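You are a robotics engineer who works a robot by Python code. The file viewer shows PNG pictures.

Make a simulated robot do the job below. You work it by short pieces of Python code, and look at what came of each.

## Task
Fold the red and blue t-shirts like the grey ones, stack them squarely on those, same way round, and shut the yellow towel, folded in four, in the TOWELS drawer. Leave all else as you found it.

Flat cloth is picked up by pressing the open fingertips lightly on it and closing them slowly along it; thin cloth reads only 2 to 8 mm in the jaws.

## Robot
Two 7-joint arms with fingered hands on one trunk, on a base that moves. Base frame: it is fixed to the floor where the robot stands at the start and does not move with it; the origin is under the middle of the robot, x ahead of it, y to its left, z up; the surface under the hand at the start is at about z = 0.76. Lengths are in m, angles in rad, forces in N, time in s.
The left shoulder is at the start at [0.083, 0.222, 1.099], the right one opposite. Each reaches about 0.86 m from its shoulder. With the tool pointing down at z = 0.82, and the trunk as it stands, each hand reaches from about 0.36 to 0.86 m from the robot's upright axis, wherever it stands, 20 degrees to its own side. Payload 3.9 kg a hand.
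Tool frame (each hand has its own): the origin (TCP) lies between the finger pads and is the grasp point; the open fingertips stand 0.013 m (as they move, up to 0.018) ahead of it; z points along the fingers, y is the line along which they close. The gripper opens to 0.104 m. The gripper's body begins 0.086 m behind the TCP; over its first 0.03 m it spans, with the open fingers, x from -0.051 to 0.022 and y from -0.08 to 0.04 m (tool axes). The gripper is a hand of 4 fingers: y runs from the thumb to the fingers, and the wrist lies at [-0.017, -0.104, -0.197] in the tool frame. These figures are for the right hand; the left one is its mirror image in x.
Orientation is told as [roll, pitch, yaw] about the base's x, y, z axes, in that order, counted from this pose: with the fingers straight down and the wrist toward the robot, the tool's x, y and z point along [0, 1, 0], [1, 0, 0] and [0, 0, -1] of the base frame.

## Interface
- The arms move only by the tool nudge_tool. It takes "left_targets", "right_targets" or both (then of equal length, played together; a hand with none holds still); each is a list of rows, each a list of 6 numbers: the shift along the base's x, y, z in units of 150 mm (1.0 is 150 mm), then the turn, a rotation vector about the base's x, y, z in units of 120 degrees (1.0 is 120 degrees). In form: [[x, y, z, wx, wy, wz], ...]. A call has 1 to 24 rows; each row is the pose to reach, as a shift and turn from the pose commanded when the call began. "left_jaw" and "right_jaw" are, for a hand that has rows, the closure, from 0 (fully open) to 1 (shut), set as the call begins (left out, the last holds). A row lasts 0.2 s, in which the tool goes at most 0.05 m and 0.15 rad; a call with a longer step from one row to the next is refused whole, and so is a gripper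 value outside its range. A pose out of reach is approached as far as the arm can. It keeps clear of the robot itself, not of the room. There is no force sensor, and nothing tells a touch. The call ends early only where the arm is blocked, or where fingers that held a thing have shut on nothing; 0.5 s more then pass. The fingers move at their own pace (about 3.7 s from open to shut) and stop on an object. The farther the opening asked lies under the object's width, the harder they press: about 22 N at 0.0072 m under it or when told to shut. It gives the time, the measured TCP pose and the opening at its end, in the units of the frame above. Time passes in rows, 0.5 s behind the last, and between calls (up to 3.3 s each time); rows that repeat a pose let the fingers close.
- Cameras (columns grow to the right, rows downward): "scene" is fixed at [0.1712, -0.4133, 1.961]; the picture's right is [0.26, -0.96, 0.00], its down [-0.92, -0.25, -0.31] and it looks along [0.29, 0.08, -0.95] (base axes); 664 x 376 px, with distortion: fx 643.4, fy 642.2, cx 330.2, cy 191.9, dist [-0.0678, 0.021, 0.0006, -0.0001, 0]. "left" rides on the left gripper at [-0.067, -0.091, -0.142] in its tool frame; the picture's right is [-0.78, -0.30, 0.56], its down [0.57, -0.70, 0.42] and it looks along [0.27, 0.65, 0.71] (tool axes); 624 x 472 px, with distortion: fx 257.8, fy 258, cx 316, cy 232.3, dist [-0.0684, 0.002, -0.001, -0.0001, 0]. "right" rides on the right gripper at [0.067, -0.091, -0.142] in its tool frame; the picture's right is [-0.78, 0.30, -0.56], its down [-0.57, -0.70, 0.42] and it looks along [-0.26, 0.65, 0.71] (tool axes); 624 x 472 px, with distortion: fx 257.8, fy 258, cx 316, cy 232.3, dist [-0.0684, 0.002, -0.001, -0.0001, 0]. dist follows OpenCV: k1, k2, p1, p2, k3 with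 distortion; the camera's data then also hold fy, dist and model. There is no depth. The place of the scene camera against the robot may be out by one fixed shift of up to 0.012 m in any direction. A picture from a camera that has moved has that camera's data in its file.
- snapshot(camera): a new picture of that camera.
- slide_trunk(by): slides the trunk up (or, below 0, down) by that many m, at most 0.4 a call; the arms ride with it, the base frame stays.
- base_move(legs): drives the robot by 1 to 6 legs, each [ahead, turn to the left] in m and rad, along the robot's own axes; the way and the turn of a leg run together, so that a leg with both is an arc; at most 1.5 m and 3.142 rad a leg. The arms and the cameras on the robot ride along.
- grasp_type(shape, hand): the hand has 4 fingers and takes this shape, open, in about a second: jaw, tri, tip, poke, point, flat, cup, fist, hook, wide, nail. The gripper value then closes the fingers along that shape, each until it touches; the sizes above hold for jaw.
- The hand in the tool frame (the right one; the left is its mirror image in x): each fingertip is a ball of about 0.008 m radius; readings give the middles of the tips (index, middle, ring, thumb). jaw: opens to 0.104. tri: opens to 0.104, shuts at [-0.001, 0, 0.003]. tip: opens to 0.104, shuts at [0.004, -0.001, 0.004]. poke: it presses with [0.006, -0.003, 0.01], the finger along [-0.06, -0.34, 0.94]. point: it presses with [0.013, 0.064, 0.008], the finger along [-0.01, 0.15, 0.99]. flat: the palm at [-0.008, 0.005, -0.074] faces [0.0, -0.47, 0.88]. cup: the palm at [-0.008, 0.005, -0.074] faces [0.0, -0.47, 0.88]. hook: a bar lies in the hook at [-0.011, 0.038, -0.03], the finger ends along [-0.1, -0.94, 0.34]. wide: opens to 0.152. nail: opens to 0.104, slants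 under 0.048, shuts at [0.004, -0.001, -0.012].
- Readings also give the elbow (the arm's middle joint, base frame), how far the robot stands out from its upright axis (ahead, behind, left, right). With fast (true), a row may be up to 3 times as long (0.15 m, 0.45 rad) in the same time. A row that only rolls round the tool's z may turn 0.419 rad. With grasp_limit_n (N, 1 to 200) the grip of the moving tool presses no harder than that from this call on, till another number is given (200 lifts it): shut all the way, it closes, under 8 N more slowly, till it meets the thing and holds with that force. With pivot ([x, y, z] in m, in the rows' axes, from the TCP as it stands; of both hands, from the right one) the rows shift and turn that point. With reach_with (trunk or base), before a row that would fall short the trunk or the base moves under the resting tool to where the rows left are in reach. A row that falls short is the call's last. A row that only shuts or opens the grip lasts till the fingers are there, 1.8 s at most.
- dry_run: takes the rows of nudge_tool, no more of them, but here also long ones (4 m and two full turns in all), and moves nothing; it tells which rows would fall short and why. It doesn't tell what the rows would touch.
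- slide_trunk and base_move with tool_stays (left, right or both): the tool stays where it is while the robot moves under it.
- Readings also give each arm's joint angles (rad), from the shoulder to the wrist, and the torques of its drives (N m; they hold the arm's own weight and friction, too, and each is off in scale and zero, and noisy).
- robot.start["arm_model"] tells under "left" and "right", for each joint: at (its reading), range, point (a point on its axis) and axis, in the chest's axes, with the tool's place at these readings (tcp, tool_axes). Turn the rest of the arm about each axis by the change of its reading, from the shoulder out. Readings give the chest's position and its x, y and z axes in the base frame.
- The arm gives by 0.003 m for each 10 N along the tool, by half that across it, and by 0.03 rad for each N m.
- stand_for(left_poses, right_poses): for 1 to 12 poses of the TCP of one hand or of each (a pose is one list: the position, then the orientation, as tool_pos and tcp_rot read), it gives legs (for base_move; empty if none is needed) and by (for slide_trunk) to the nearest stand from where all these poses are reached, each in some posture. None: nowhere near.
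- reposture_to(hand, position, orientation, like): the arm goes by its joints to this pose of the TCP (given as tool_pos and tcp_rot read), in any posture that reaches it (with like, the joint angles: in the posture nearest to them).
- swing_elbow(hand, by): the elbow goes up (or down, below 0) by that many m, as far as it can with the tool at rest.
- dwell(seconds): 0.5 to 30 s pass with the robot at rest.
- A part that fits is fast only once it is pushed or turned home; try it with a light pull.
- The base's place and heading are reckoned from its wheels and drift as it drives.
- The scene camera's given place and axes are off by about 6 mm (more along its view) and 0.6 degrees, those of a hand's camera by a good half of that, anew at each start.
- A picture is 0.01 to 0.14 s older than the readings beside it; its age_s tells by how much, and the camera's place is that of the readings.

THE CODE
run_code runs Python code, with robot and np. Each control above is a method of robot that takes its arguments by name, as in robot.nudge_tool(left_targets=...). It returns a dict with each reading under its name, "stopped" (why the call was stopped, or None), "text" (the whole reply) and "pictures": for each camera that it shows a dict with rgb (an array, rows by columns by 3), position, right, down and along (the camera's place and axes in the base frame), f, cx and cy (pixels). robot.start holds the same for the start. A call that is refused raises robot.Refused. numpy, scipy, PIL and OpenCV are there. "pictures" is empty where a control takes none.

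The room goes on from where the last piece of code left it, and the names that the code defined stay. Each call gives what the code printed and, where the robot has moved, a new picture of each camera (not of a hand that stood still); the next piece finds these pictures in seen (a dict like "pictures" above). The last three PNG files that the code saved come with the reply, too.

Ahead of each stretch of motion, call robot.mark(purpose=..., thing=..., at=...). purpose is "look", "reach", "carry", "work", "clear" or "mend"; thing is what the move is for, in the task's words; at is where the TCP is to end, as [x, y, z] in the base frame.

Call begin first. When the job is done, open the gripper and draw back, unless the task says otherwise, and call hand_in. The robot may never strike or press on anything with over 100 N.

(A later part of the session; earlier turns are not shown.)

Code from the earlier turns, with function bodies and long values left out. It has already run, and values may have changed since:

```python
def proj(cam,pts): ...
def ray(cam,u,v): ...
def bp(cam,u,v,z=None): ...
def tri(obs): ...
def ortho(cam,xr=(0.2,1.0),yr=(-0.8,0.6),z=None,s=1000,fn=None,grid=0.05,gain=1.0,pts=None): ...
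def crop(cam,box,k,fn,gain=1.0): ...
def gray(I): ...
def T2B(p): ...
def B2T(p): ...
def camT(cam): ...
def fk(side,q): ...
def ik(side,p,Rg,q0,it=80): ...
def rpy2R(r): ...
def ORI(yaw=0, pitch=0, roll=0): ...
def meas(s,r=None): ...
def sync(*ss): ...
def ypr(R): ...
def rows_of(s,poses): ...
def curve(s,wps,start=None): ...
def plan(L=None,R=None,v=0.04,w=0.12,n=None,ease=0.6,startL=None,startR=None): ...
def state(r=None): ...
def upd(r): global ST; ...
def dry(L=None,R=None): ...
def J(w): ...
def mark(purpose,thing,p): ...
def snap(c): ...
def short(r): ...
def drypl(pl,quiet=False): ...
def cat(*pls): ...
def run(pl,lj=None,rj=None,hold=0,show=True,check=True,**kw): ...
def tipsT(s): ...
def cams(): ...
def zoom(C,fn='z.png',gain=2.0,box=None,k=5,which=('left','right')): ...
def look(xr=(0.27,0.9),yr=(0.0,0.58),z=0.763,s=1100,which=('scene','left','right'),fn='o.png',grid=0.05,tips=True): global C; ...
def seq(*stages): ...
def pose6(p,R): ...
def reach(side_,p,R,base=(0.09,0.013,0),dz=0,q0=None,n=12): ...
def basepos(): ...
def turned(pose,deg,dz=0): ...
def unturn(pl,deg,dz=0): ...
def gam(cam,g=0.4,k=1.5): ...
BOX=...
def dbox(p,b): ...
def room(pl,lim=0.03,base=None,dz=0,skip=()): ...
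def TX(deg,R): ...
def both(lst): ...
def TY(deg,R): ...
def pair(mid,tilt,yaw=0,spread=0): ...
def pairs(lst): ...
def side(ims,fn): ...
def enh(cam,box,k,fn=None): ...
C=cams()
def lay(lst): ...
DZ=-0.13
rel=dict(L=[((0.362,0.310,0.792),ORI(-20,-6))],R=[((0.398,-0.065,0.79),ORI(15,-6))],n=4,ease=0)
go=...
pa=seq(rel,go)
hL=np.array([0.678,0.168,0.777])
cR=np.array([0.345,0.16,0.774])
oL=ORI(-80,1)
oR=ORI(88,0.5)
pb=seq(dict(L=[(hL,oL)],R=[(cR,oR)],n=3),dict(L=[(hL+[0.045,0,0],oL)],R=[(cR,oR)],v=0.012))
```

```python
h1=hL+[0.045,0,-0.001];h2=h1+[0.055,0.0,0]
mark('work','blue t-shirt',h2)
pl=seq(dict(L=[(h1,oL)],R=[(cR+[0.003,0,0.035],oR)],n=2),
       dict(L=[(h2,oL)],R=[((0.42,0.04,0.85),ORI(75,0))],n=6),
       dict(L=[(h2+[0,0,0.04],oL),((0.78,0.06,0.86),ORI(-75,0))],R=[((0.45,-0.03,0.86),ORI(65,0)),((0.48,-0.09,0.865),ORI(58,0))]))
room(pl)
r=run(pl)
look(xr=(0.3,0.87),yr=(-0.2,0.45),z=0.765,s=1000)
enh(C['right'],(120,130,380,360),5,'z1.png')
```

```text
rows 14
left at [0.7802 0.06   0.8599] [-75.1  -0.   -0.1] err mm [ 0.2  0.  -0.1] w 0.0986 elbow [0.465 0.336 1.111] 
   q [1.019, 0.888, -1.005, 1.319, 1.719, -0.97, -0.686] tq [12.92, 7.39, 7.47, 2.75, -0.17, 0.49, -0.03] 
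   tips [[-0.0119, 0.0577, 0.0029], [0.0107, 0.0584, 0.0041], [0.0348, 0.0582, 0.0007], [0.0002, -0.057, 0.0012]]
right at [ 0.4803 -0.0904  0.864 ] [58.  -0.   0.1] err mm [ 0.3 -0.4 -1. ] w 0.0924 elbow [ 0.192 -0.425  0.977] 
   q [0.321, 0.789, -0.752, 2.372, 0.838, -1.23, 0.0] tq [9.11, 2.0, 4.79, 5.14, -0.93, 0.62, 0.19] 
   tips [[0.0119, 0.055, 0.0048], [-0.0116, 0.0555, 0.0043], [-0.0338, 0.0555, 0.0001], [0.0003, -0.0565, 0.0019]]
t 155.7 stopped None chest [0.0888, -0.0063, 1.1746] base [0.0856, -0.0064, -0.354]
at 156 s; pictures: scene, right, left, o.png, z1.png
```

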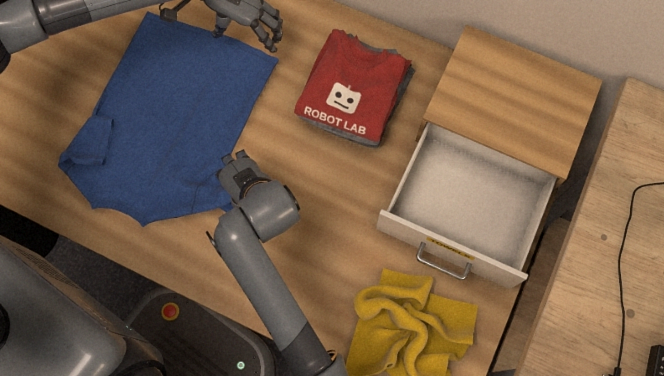

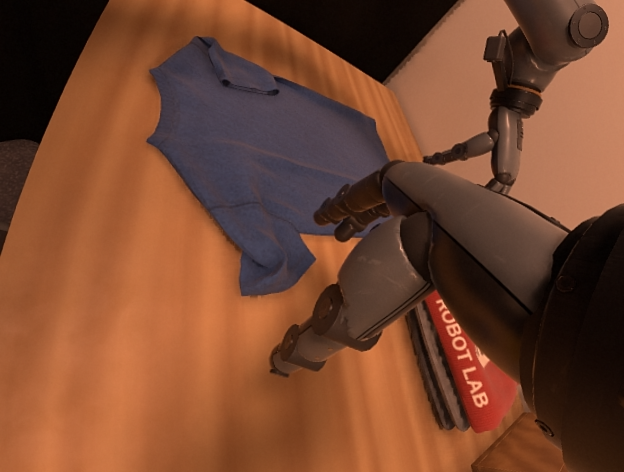

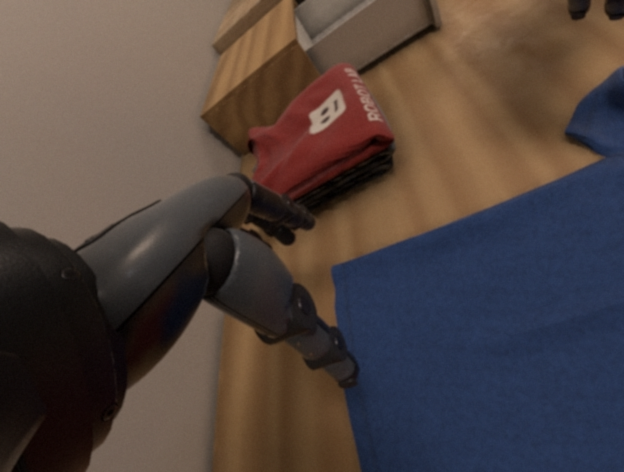

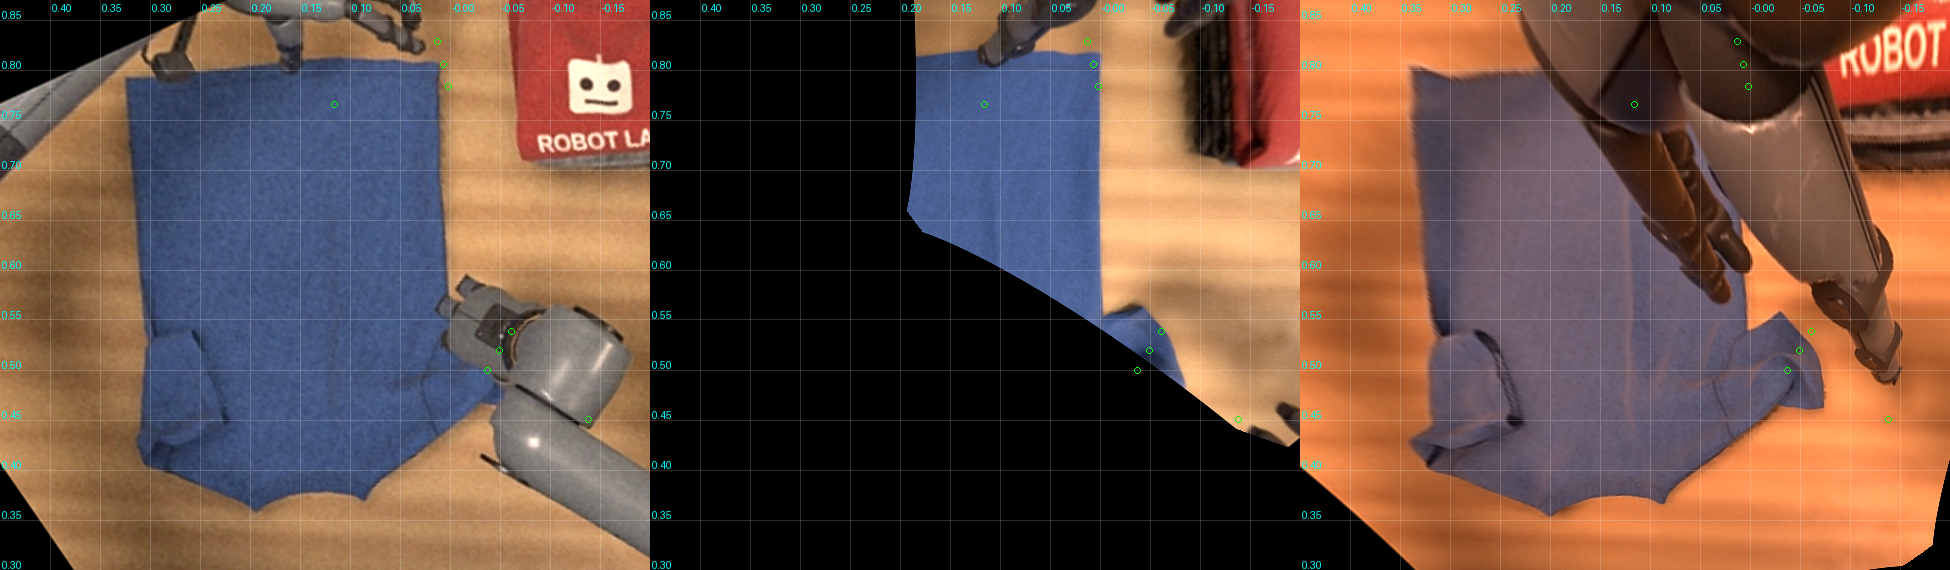

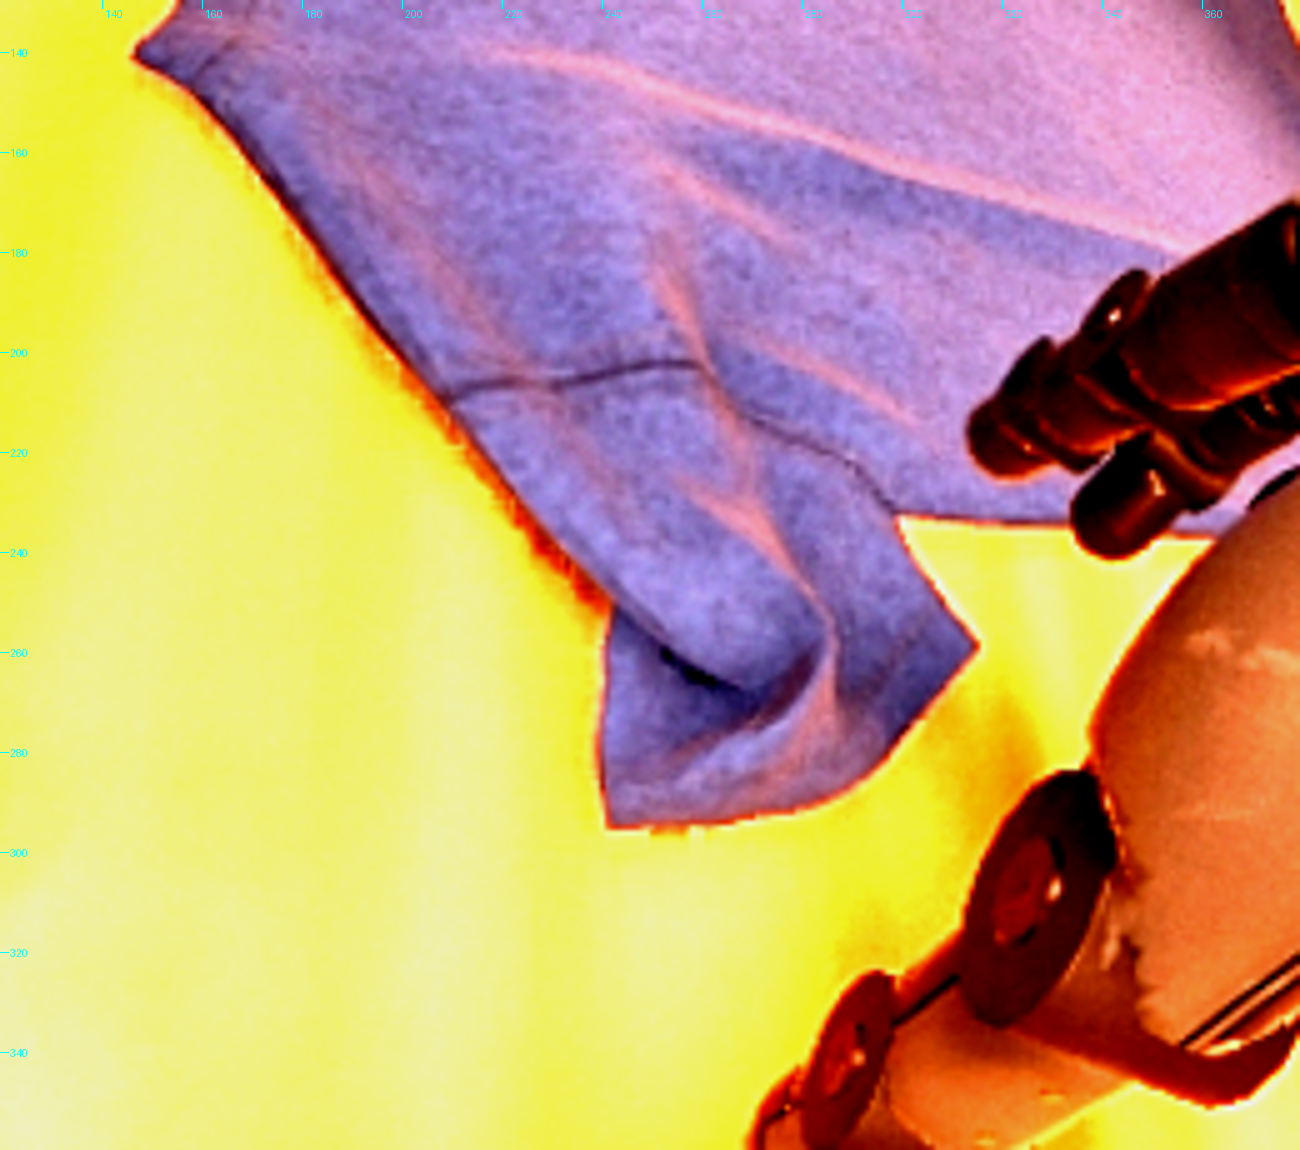

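```python
gL=np.array([0.787,0.028,0.776]);gR=np.array([0.484,-0.055,0.772]);oL=ORI(-82,-3);oR=ORI(90,3)
mark('reach','blue t-shirt',gL)
pa=seq(dict(L=[(gL+[0,0.003,0.035],oL)],R=[(gR+[0,-0.003,0.035],oR)],n=6),dict(L=[(gL,oL)],R=[(gR,oR)],n=3))
def f1(lst): return dict(L=[((0.786,bl,zl),ORI(-82,pl_)) for bl,zl,pl_,br,zr,yr_,pr in lst],R=[((0.481,br,zr),ORI(yr_,pr)) for bl,zl,pl_,br,zr,yr_,pr in lst])
fold=[(0.046,0.80,2,-0.025,0.83,86,0),(0.072,0.82,12,0.06,0.895,76,-8),(0.097,0.81,22,0.145,0.855,66,-18),(0.110,0.79,30,0.188,0.793,60,-25)]
pf=plan(**f1(fold),startL=pa['left'][-1],startR=pa['right'][-1],v=0.028)
room(cat(pa,pf));print(drypl(cat(pa,pf)))
r=run(pa,lj=J(0.028),rj=J(0.024))
C=cams();zoom(C,gain=2.2)
```

```text
True
rows 9
left at [0.7871 0.0265 0.7778] [-81.7  -2.7   0.4] err mm [ 0.1 -1.5  1.8] w 0.0251 elbow [0.48  0.259 1.079] 
   q [1.044, 0.602, -1.045, 0.935, 1.717, -0.983, -0.956] tq [12.22, 5.92, 3.89, 2.51, -0.57, 0.17, 0.03] 
   tips [[-0.0077, 0.0126, 0.0019], [0.0112, 0.015, 0.002], [0.0312, 0.0158, 0.0], [-0.0016, -0.0178, 0.0011]]
right at [ 0.4841 -0.0547  0.7752] [89.9  3.2  0.1] err mm [0.1 0.3 3.2] w 0.024 elbow [ 0.236 -0.401  0.973] 
   q [0.461, 0.684, -0.902, 2.021, 1.223, -1.129, -0.71] tq [7.63, 2.75, 3.08, 2.69, -0.58, -0.01, 0.04] 
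   tips [[0.0079, 0.0185, 0.0043], [-0.0111, 0.0202, 0.0048], [-0.0311, 0.0202, 0.0001], [0.0003, -0.021, 0.003]]
t 158.0 stopped None chest [0.0873, -0.0069, 1.1749] base [0.0856, -0.0064, -0.354]
at 158 s; pictures: scene, right, left, z.png
```

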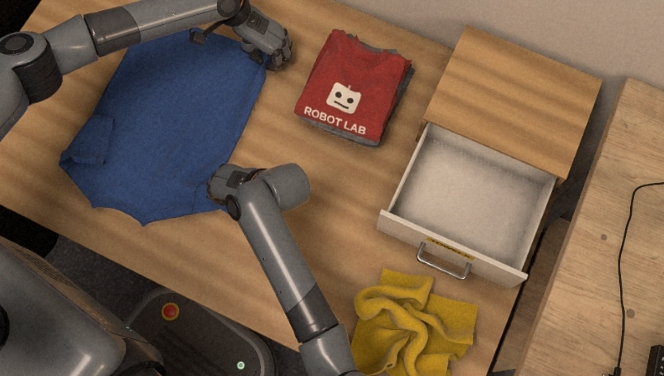

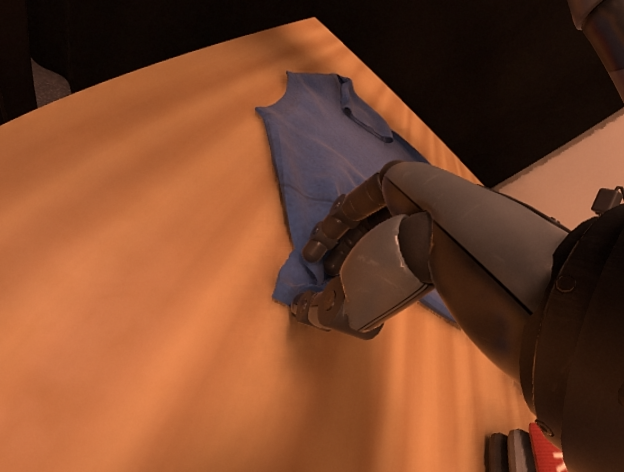

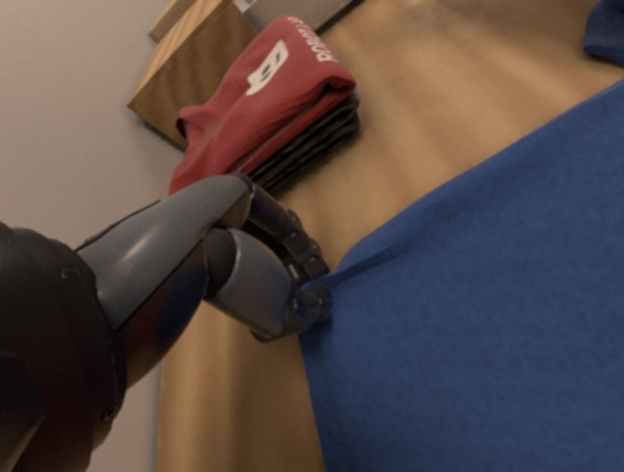

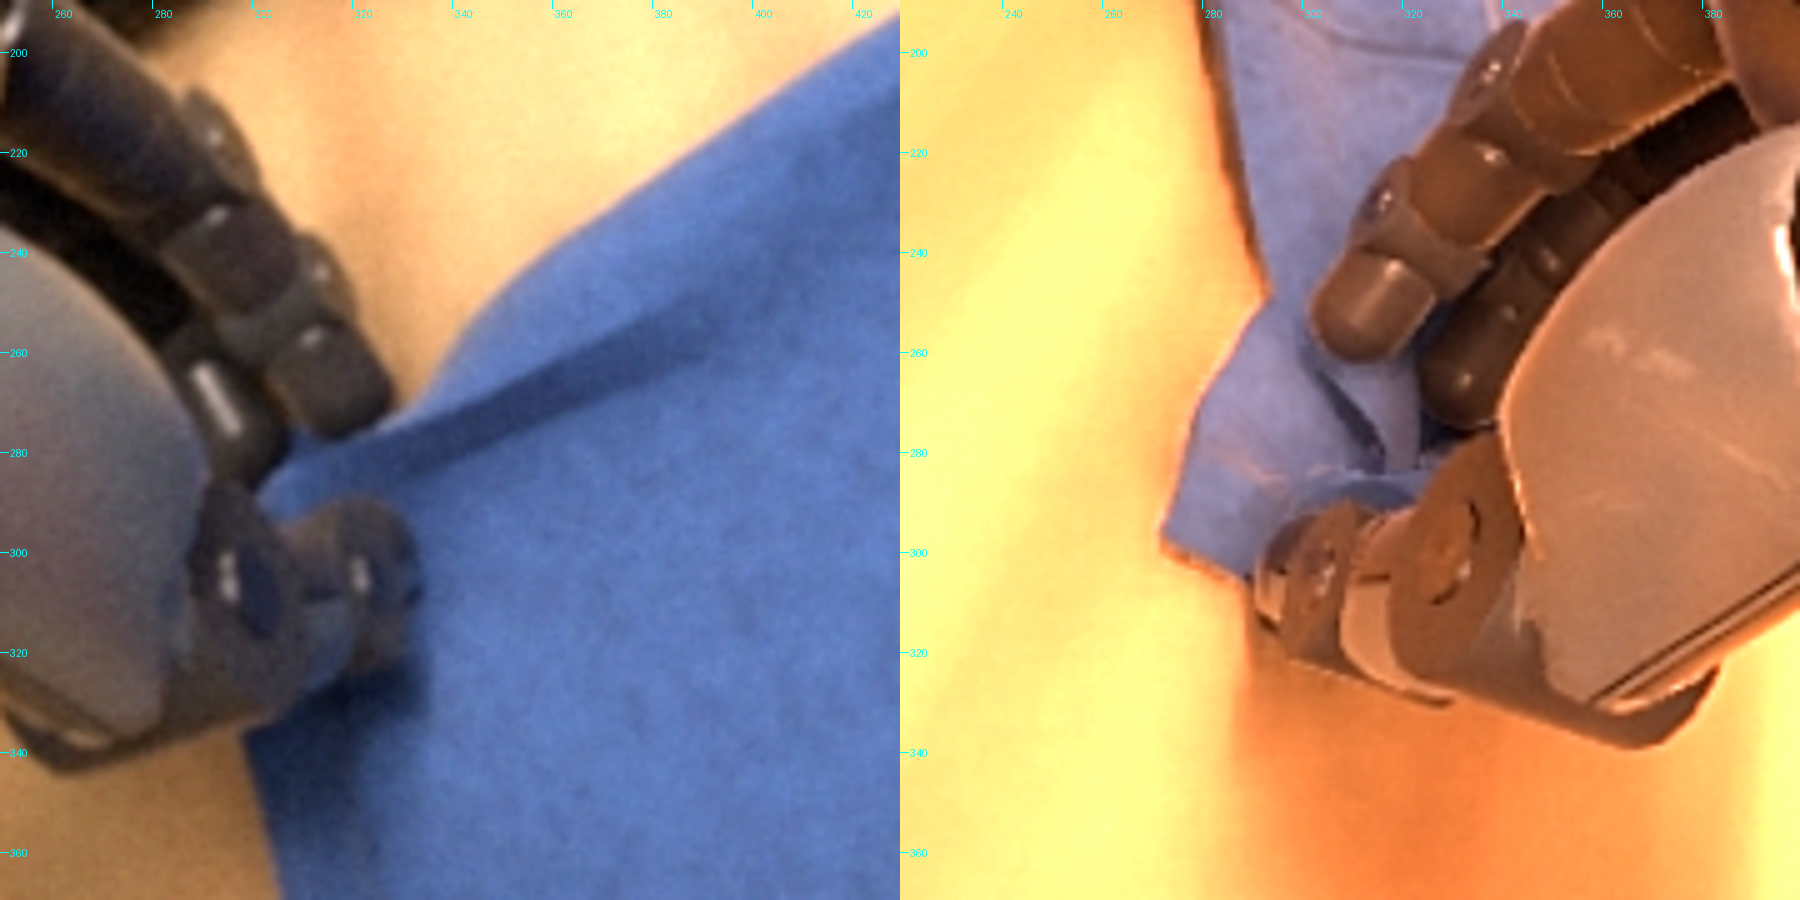

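```python
mark('work','blue t-shirt',(0.481,0.188,0.793))
p0=plan(L=[(gL+[0,0.003,-0.001],oL)],R=[(gR,oR)],n=5,ease=0)
pf=plan(**f1(fold),startL=p0['left'][-1],startR=p0['right'][-1],v=0.026)
r=run(cat(p0,pf),lj=1,rj=1)
look(xr=(0.3,0.87),yr=(-0.1,0.4),z=0.768,s=1300)
```

```text
rows 21
left at [0.7865 0.1099 0.7893] [-82.   30.   -0.1] err mm [ 0.5 -0.1 -0.7] w 0.0 elbow [0.455 0.298 1.049] 
   q [0.843, 0.653, -0.569, 0.635, 2.173, -1.237, -1.653] tq [13.19, 8.26, 3.26, 5.61, 0.97, 0.02, 0.08] 
   tips [[-0.0067, 0.0036, 0.0036], [0.0108, 0.0, 0.0033], [0.0293, 0.0002, -0.0002], [0.0005, -0.0107, 0.0028]]
right at [0.4811 0.1876 0.7919] [ 60.1 -25.    0.3] err mm [ 0.1 -0.4 -1.1] w 0.0 elbow [ 0.385 -0.165  1.049] 
   q [1.141, -0.093, -1.421, 1.391, 0.981, -1.307, 0.487] tq [11.38, -2.12, 6.73, 2.87, -1.14, 0.15, 0.1] 
   tips [[0.007, 0.0045, 0.002], [-0.011, 0.0047, 0.0066], [-0.0291, 0.0011, 0.0017], [-0.0003, -0.0033, 0.0022]]
t 164.6 stopped None chest [0.0886, -0.0068, 1.1757] base [0.0856, -0.0064, -0.354]
at 165 s; pictures: scene, right, left, o.png
```

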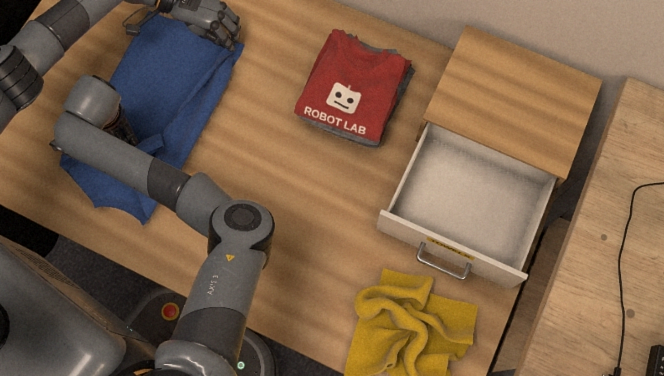

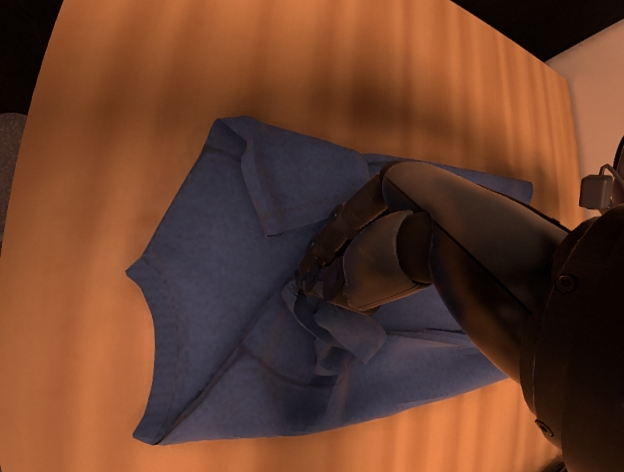

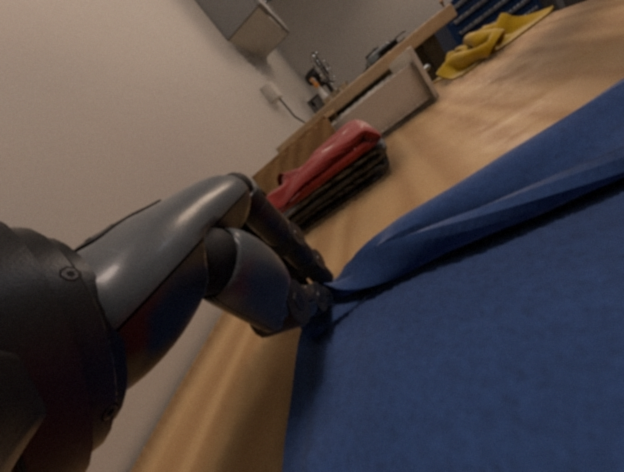

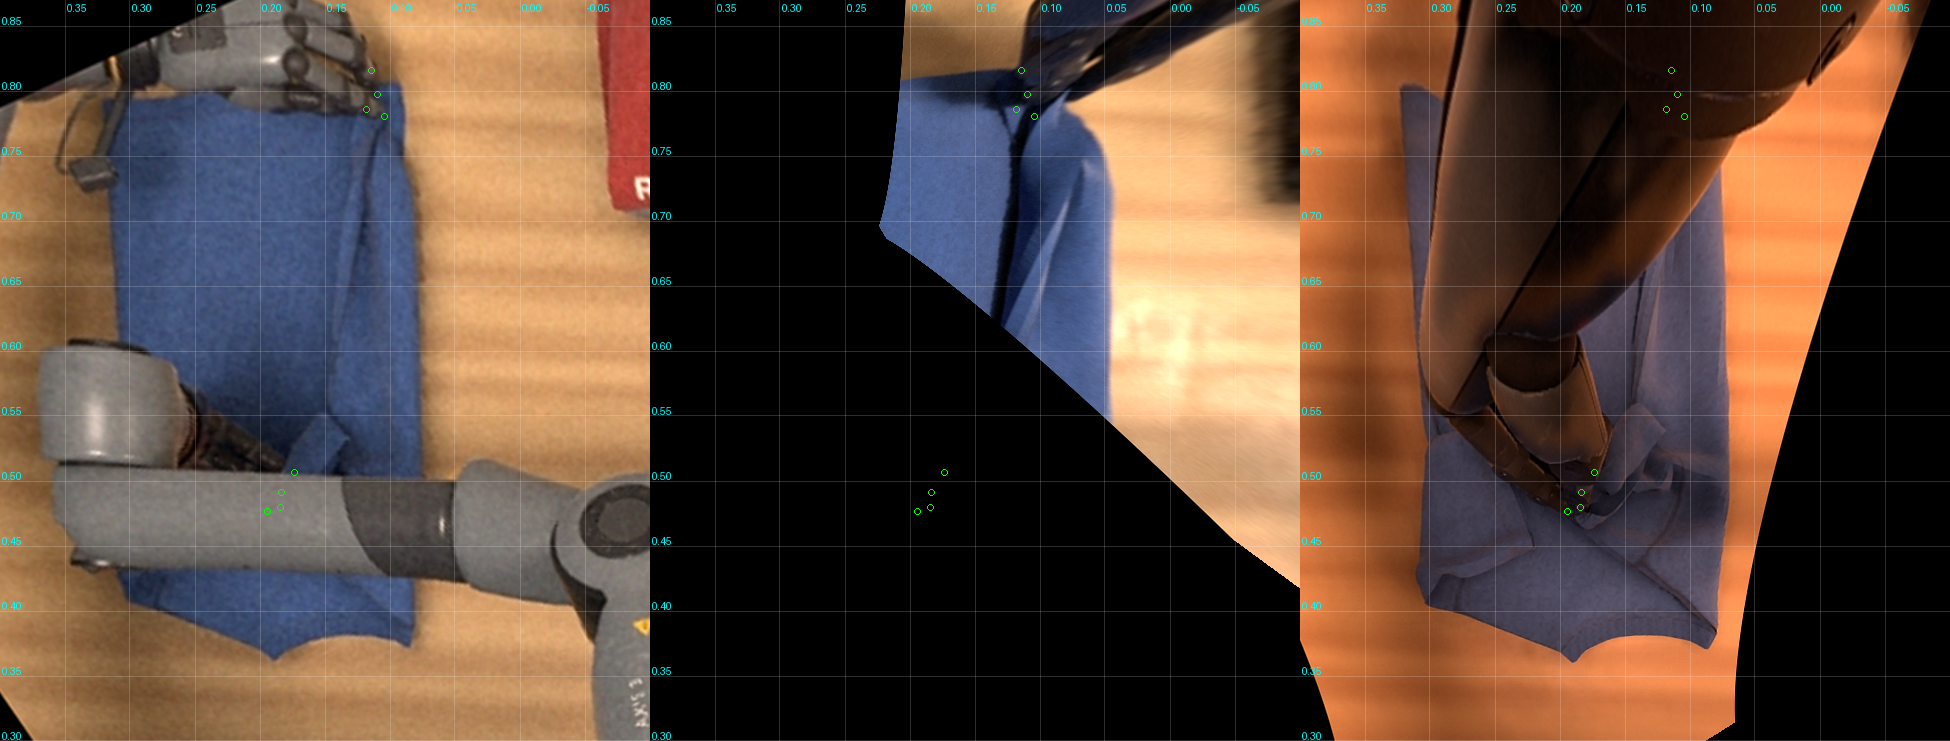

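```python
mark('mend','blue t-shirt',(0.478,0.133,0.793))
back=[(0.10,0.803,24,0.145,0.84,66,-18),(0.085,0.815,14,0.078,0.883,76,-6),(0.055,0.80,5,0.015,0.835,82,2)]
fwd=[(0.075,0.81,14,0.05,0.857,76,-8),(0.09,0.803,22,0.10,0.83,66,-18),(0.098,0.79,30,0.133,0.793,60,-25)]
pl=seq(dict(**f1(back),v=0.03),dict(**f1(fwd),v=0.025))
r=run(pl)
look(xr=(0.3,0.87),yr=(-0.1,0.4),z=0.768,s=1300)
```

```text
rows 16
left at [0.7857 0.0978 0.7896] [-82.2  30.2   0.3] err mm [-0.3 -0.2 -0.4] w 0.0 elbow [0.452 0.302 1.044] 
   q [0.826, 0.658, -0.579, 0.698, 2.176, -1.199, -1.628] tq [13.39, 8.31, 3.7, 5.8, 1.06, 0.06, 0.1] 
   tips [[-0.0067, 0.0036, 0.0036], [0.0108, 0.0, 0.0033], [0.0293, 0.0002, -0.0002], [0.0005, -0.0107, 0.0028]]
right at [0.481  0.1321 0.7925] [ 59.9 -25.1   0.2] err mm [-0.  -0.9 -0.5] w 0.0 elbow [ 0.394 -0.222  1.051] 
   q [1.133, 0.108, -1.445, 1.609, 0.993, -1.304, 0.518] tq [11.64, -1.93, 7.4, 2.34, -1.11, 0.28, 0.06] 
   tips [[0.007, 0.0045, 0.002], [-0.011, 0.0047, 0.0066], [-0.0291, 0.0011, 0.0017], [-0.0008, -0.0026, 0.0019]]
t 168.4 stopped None chest [0.0884, -0.007, 1.1739] base [0.0856, -0.0064, -0.354]
at 169 s; pictures: scene, right, left, o.png
```

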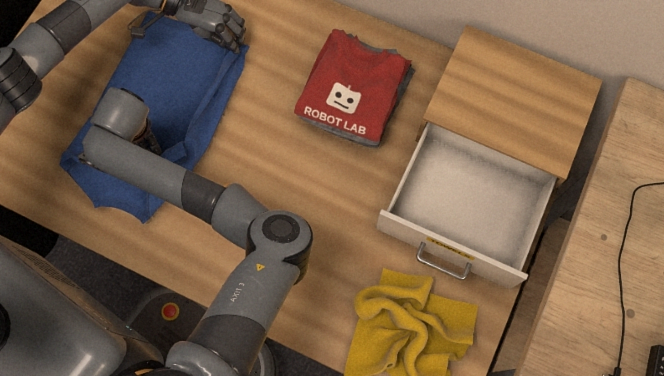

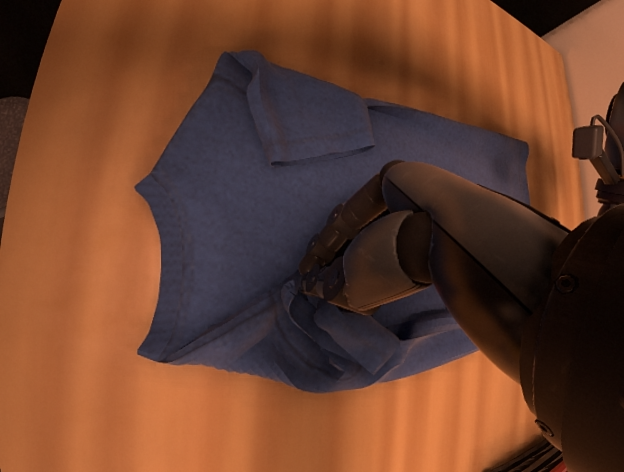

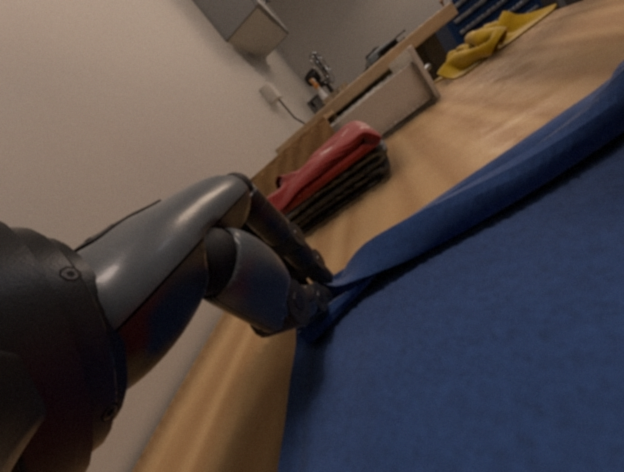

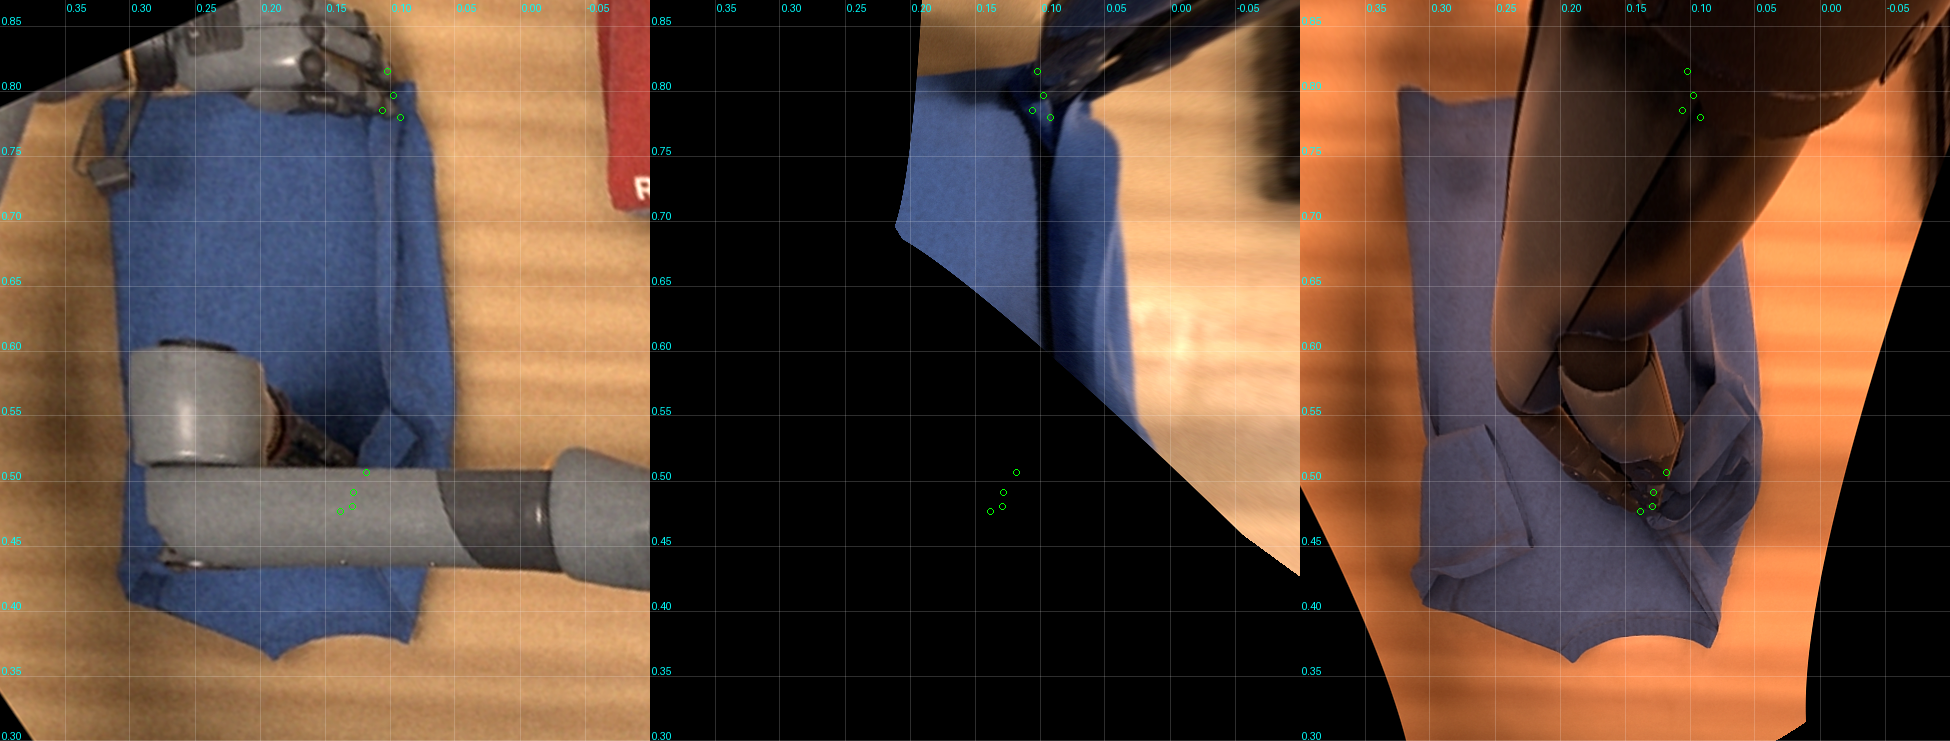

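```python
enh(C['right'],(125,230,445,410),6,'z1.png')
```

```text
at 169 s; pictures: z1.png
```

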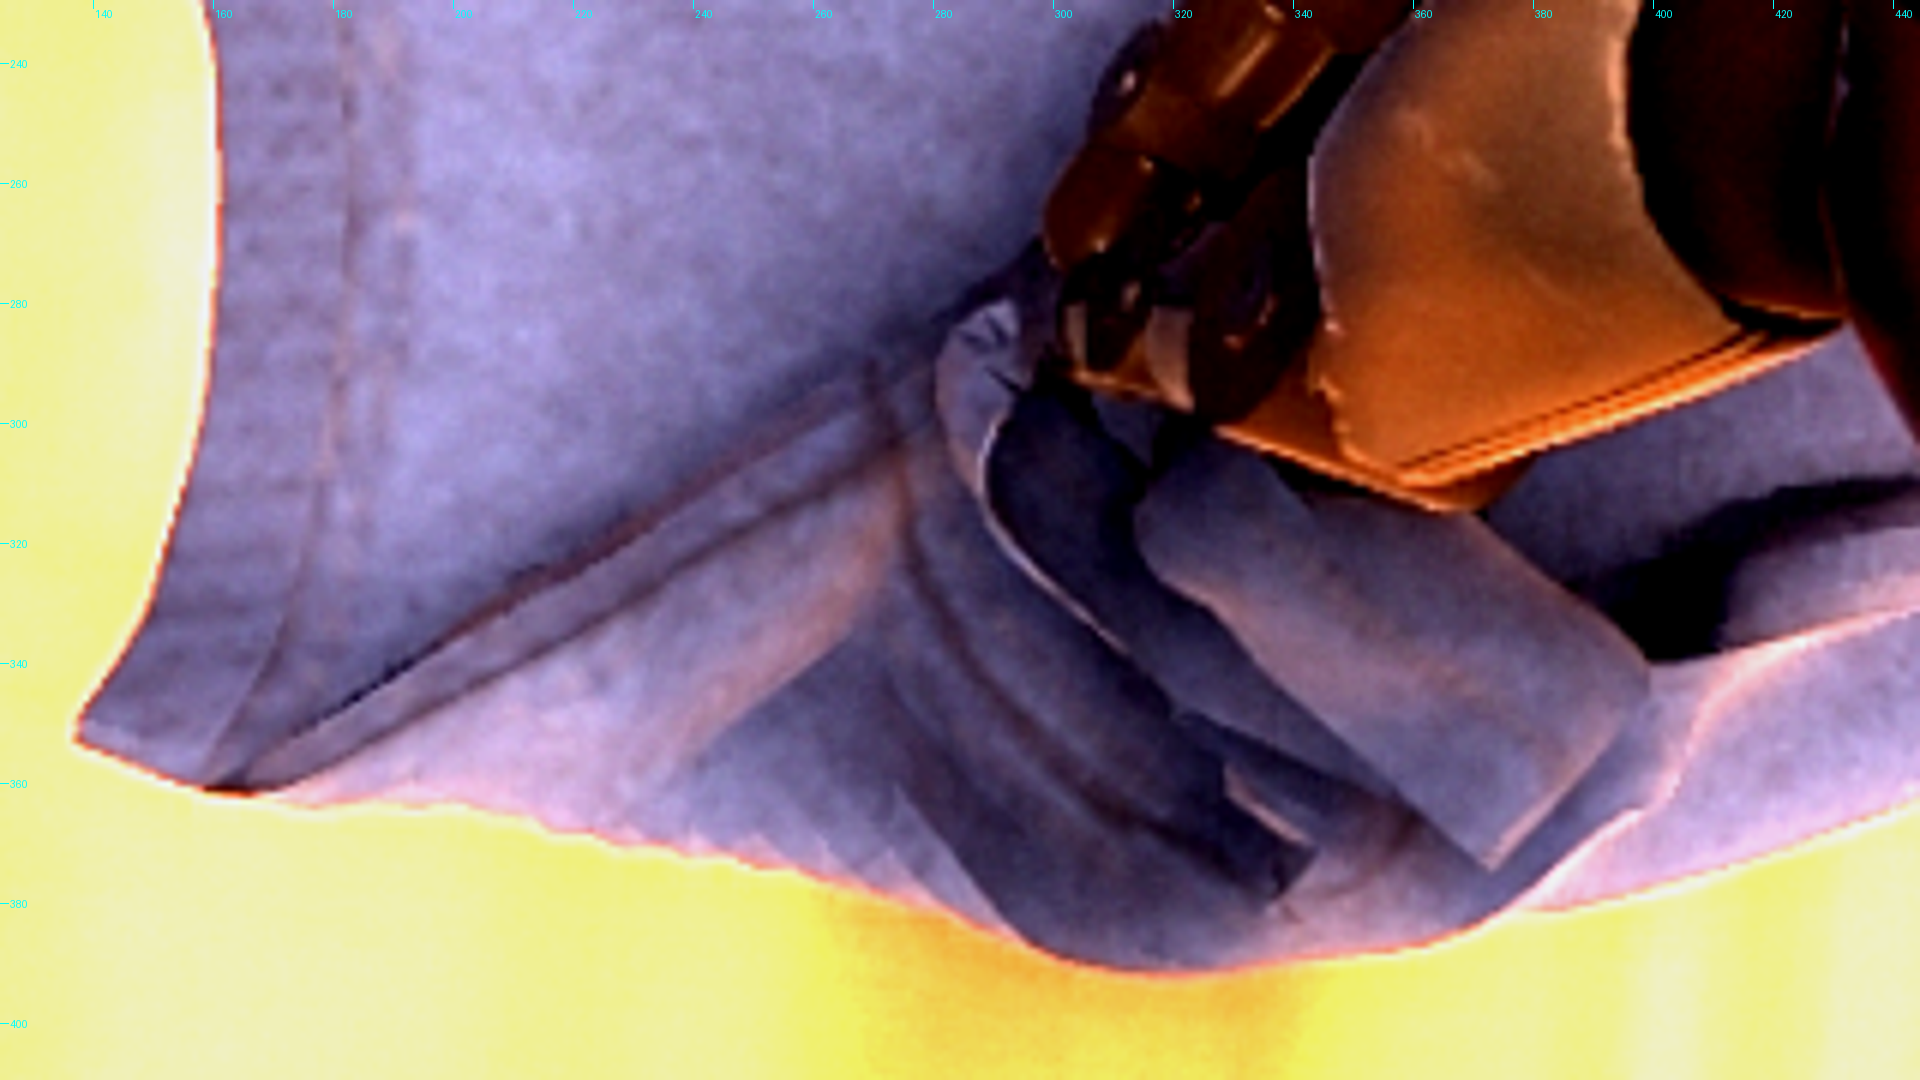

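```python
state()
C=cams()
from PIL import Image
Image.fromarray(C['scene']['rgb']).resize((1328,752),Image.LANCZOS).save('s.png')
import inspect
```

```text
left at [0.7857 0.0978 0.7896] [-82.2  30.2   0.3] err mm [-0.3 -0.2 -0.4] w 0.0 elbow [0.452 0.302 1.044] 
   q [0.826, 0.658, -0.579, 0.698, 2.176, -1.199, -1.628] tq [13.39, 8.31, 3.7, 5.8, 1.06, 0.06, 0.1] 
   tips [[-0.0067, 0.0036, 0.0036], [0.0108, 0.0, 0.0033], [0.0293, 0.0002, -0.0002], [0.0005, -0.0107, 0.0028]]
right at [0.481  0.1321 0.7925] [ 59.9 -25.1   0.2] err mm [-0.  -0.9 -0.5] w 0.0 elbow [ 0.394 -0.222  1.051] 
   q [1.133, 0.108, -1.445, 1.609, 0.993, -1.304, 0.518] tq [11.64, -1.93, 7.4, 2.34, -1.11, 0.28, 0.06] 
   tips [[0.007, 0.0045, 0.002], [-0.011, 0.0047, 0.0066], [-0.0291, 0.0011, 0.0017], [-0.0008, -0.0026, 0.0019]]
t 168.4 stopped None chest [0.0884, -0.007, 1.1739] base [0.0856, -0.0064, -0.354]
at 169 s; pictures: s.png
```

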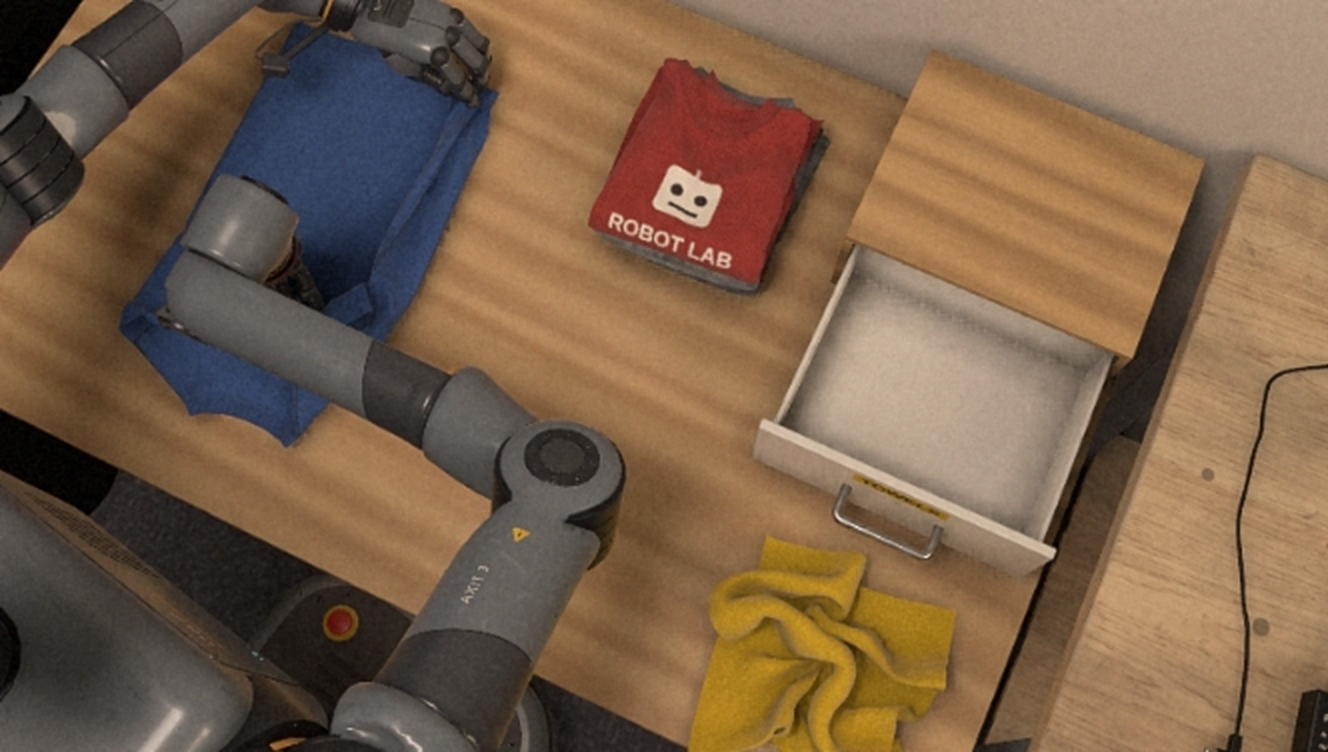

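```python
look(xr=(0.3,0.87),yr=(-0.1,0.38),z=0.766,s=1350)
Image.fromarray(np.hstack([C['left']['rgb'],C['right']['rgb']])).resize((1872,708),Image.LANCZOS).save('h.png')
print(BOX)
```

```text
{'panel': ((-0.6, 0.6, 0), (0.98, 1.2, 2.2)), 'wall': ((1.0, -2, 0), (1.2, 2, 2.5)), 'table': ((0.287, -0.617, 0.7), (0.99, 0.56, 0.76)), 'cab': ((0.76, -0.6, 0.76), (0.985, -0.317, 0.877)), 'drawer': ((0.525, -0.6, 0.76), (0.76, -0.319, 0.874)), 'bench': ((0.2, -1.5, 0), (1.0, -0.63, 0.92)), 'stack': ((0.69, -0.26, 0.76), (0.91, -0.07, 0.8))}
at 169 s; pictures: o.png, h.png
```

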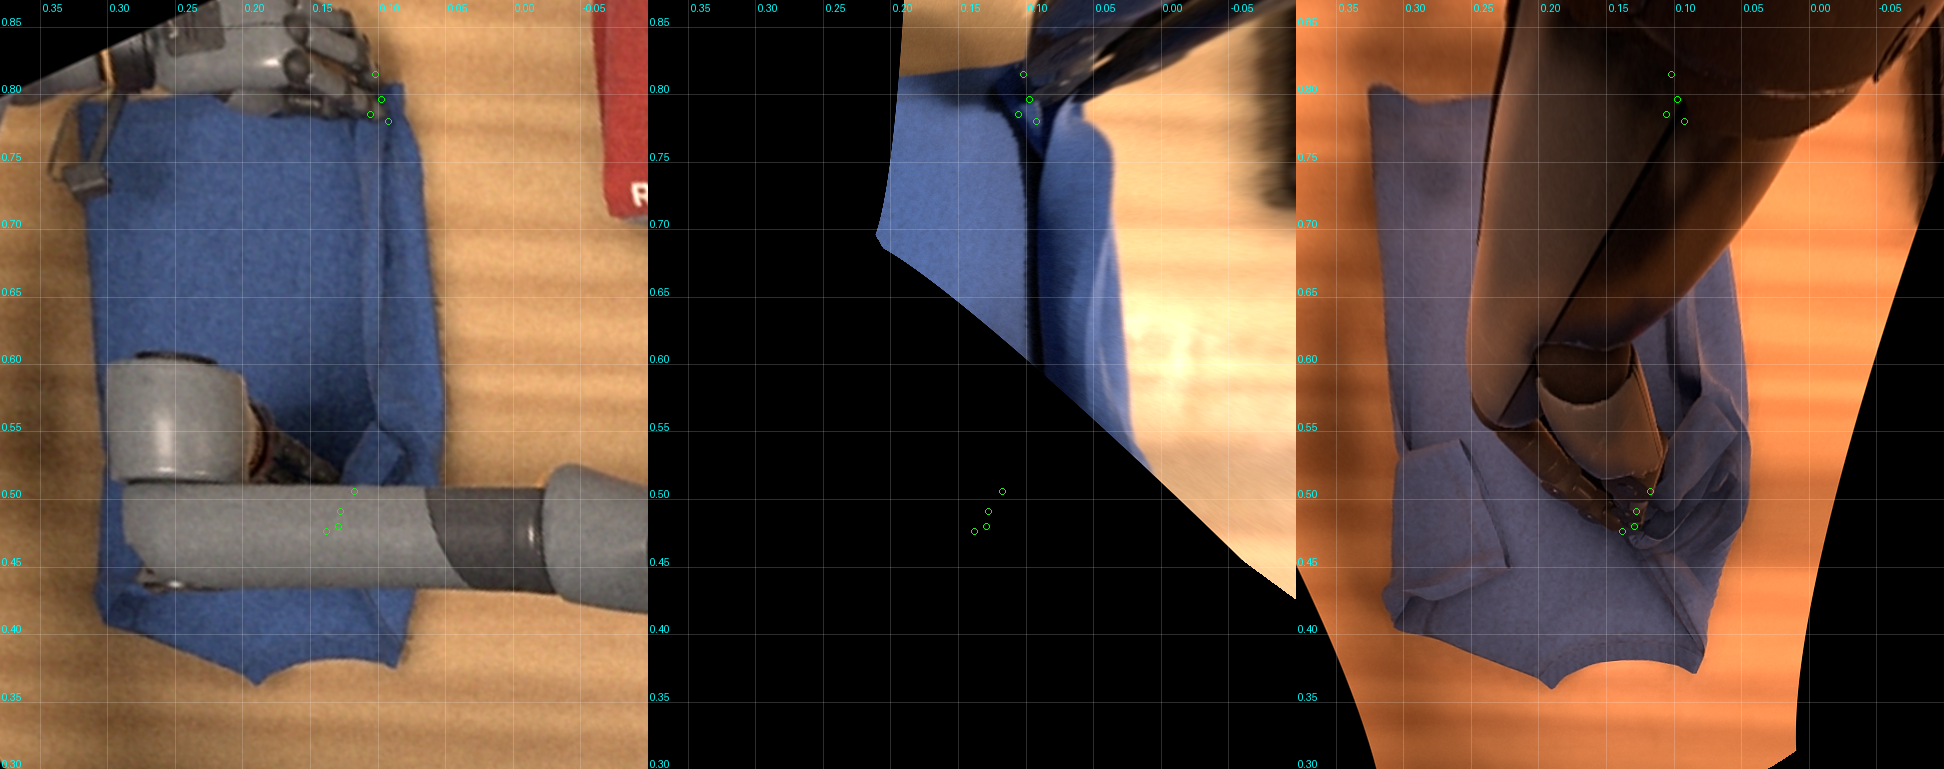

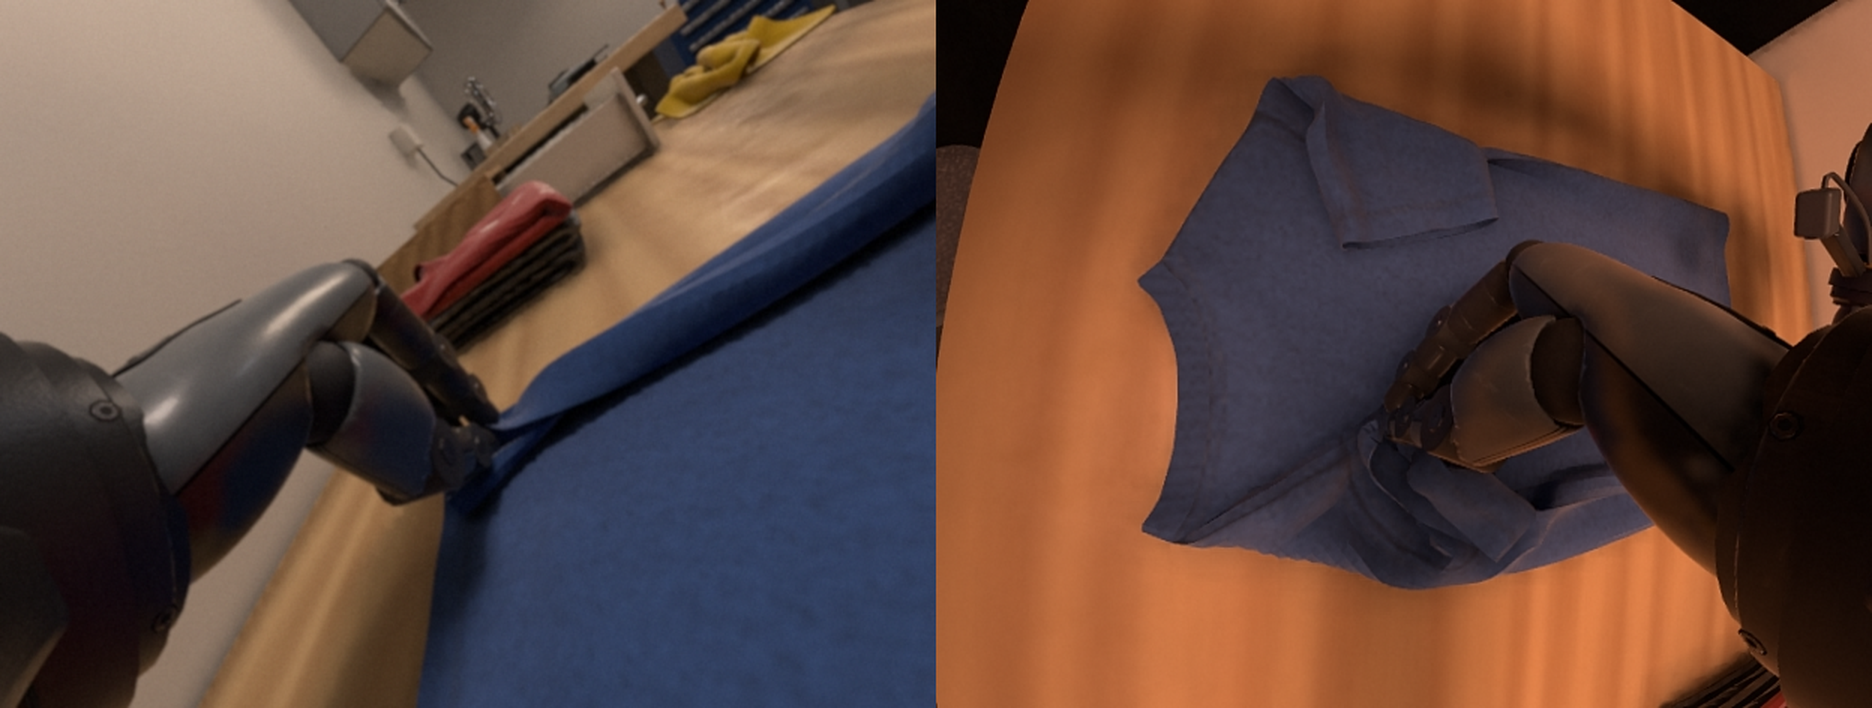

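```python
L=[((0.786,0.085,0.806),ORI(-82,22)),((0.786,0.062,0.812),ORI(-82,12)),((0.786,0.04,0.80),ORI(-82,3)),((0.786,0.028,0.784),ORI(-82,-3))]
R=[((0.47,0.105,0.828),ORI(66,-18)),((0.458,0.05,0.853),ORI(74,-8)),((0.45,-0.015,0.82),ORI(78,0)),((0.447,-0.045,0.778),ORI(80,3))]
pl=plan(L=L,R=R,v=0.03,w=0.1)
room(pl,skip=('table',))
mark('mend','blue t-shirt right sleeve',R[-1][0])
run(pl)
look(xr=(0.3,0.87),yr=(-0.15,0.38),z=0.766,s=1200)
Image.fromarray(np.hstack([C['left']['rgb'],C['right']['rgb']])).resize((1872,708),Image.LANCZOS).save('h.png')
```

```text
rows 10
left at [0.7867 0.0282 0.7839] [-81.9  -3.    0.5] err mm [ 0.7  0.2 -0.1] w 0.0 elbow [0.481 0.266 1.085] 
   q [1.058, 0.632, -1.075, 0.976, 1.735, -0.977, -0.934] tq [13.68, 6.79, 5.47, 2.92, -0.42, 0.44, -0.03] 
   tips [[-0.0067, 0.0036, 0.0036], [0.0109, -0.0006, 0.0041], [0.0293, 0.0002, -0.0002], [0.0005, -0.0107, 0.0028]]
right at [ 0.4475 -0.0446  0.7781] [80.   3.1  0.2] err mm [0.5 0.4 0.1] w 0.0 elbow [ 0.269 -0.451  1.063] 
   q [0.778, 0.965, -1.391, 2.218, 1.04, -0.675, -0.185] tq [9.51, 4.02, 4.98, 3.46, -0.56, 0.24, 0.18] 
   tips [[0.0072, 0.0054, 0.0013], [-0.011, 0.0047, 0.0066], [-0.0291, 0.0011, 0.0017], [-0.0008, -0.0026, 0.0019]]
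t 171.0 stopped None chest [0.0885, -0.0067, 1.1746] base [0.0856, -0.0064, -0.354]
at 171 s; pictures: scene, right, left, o.png, h.png
```

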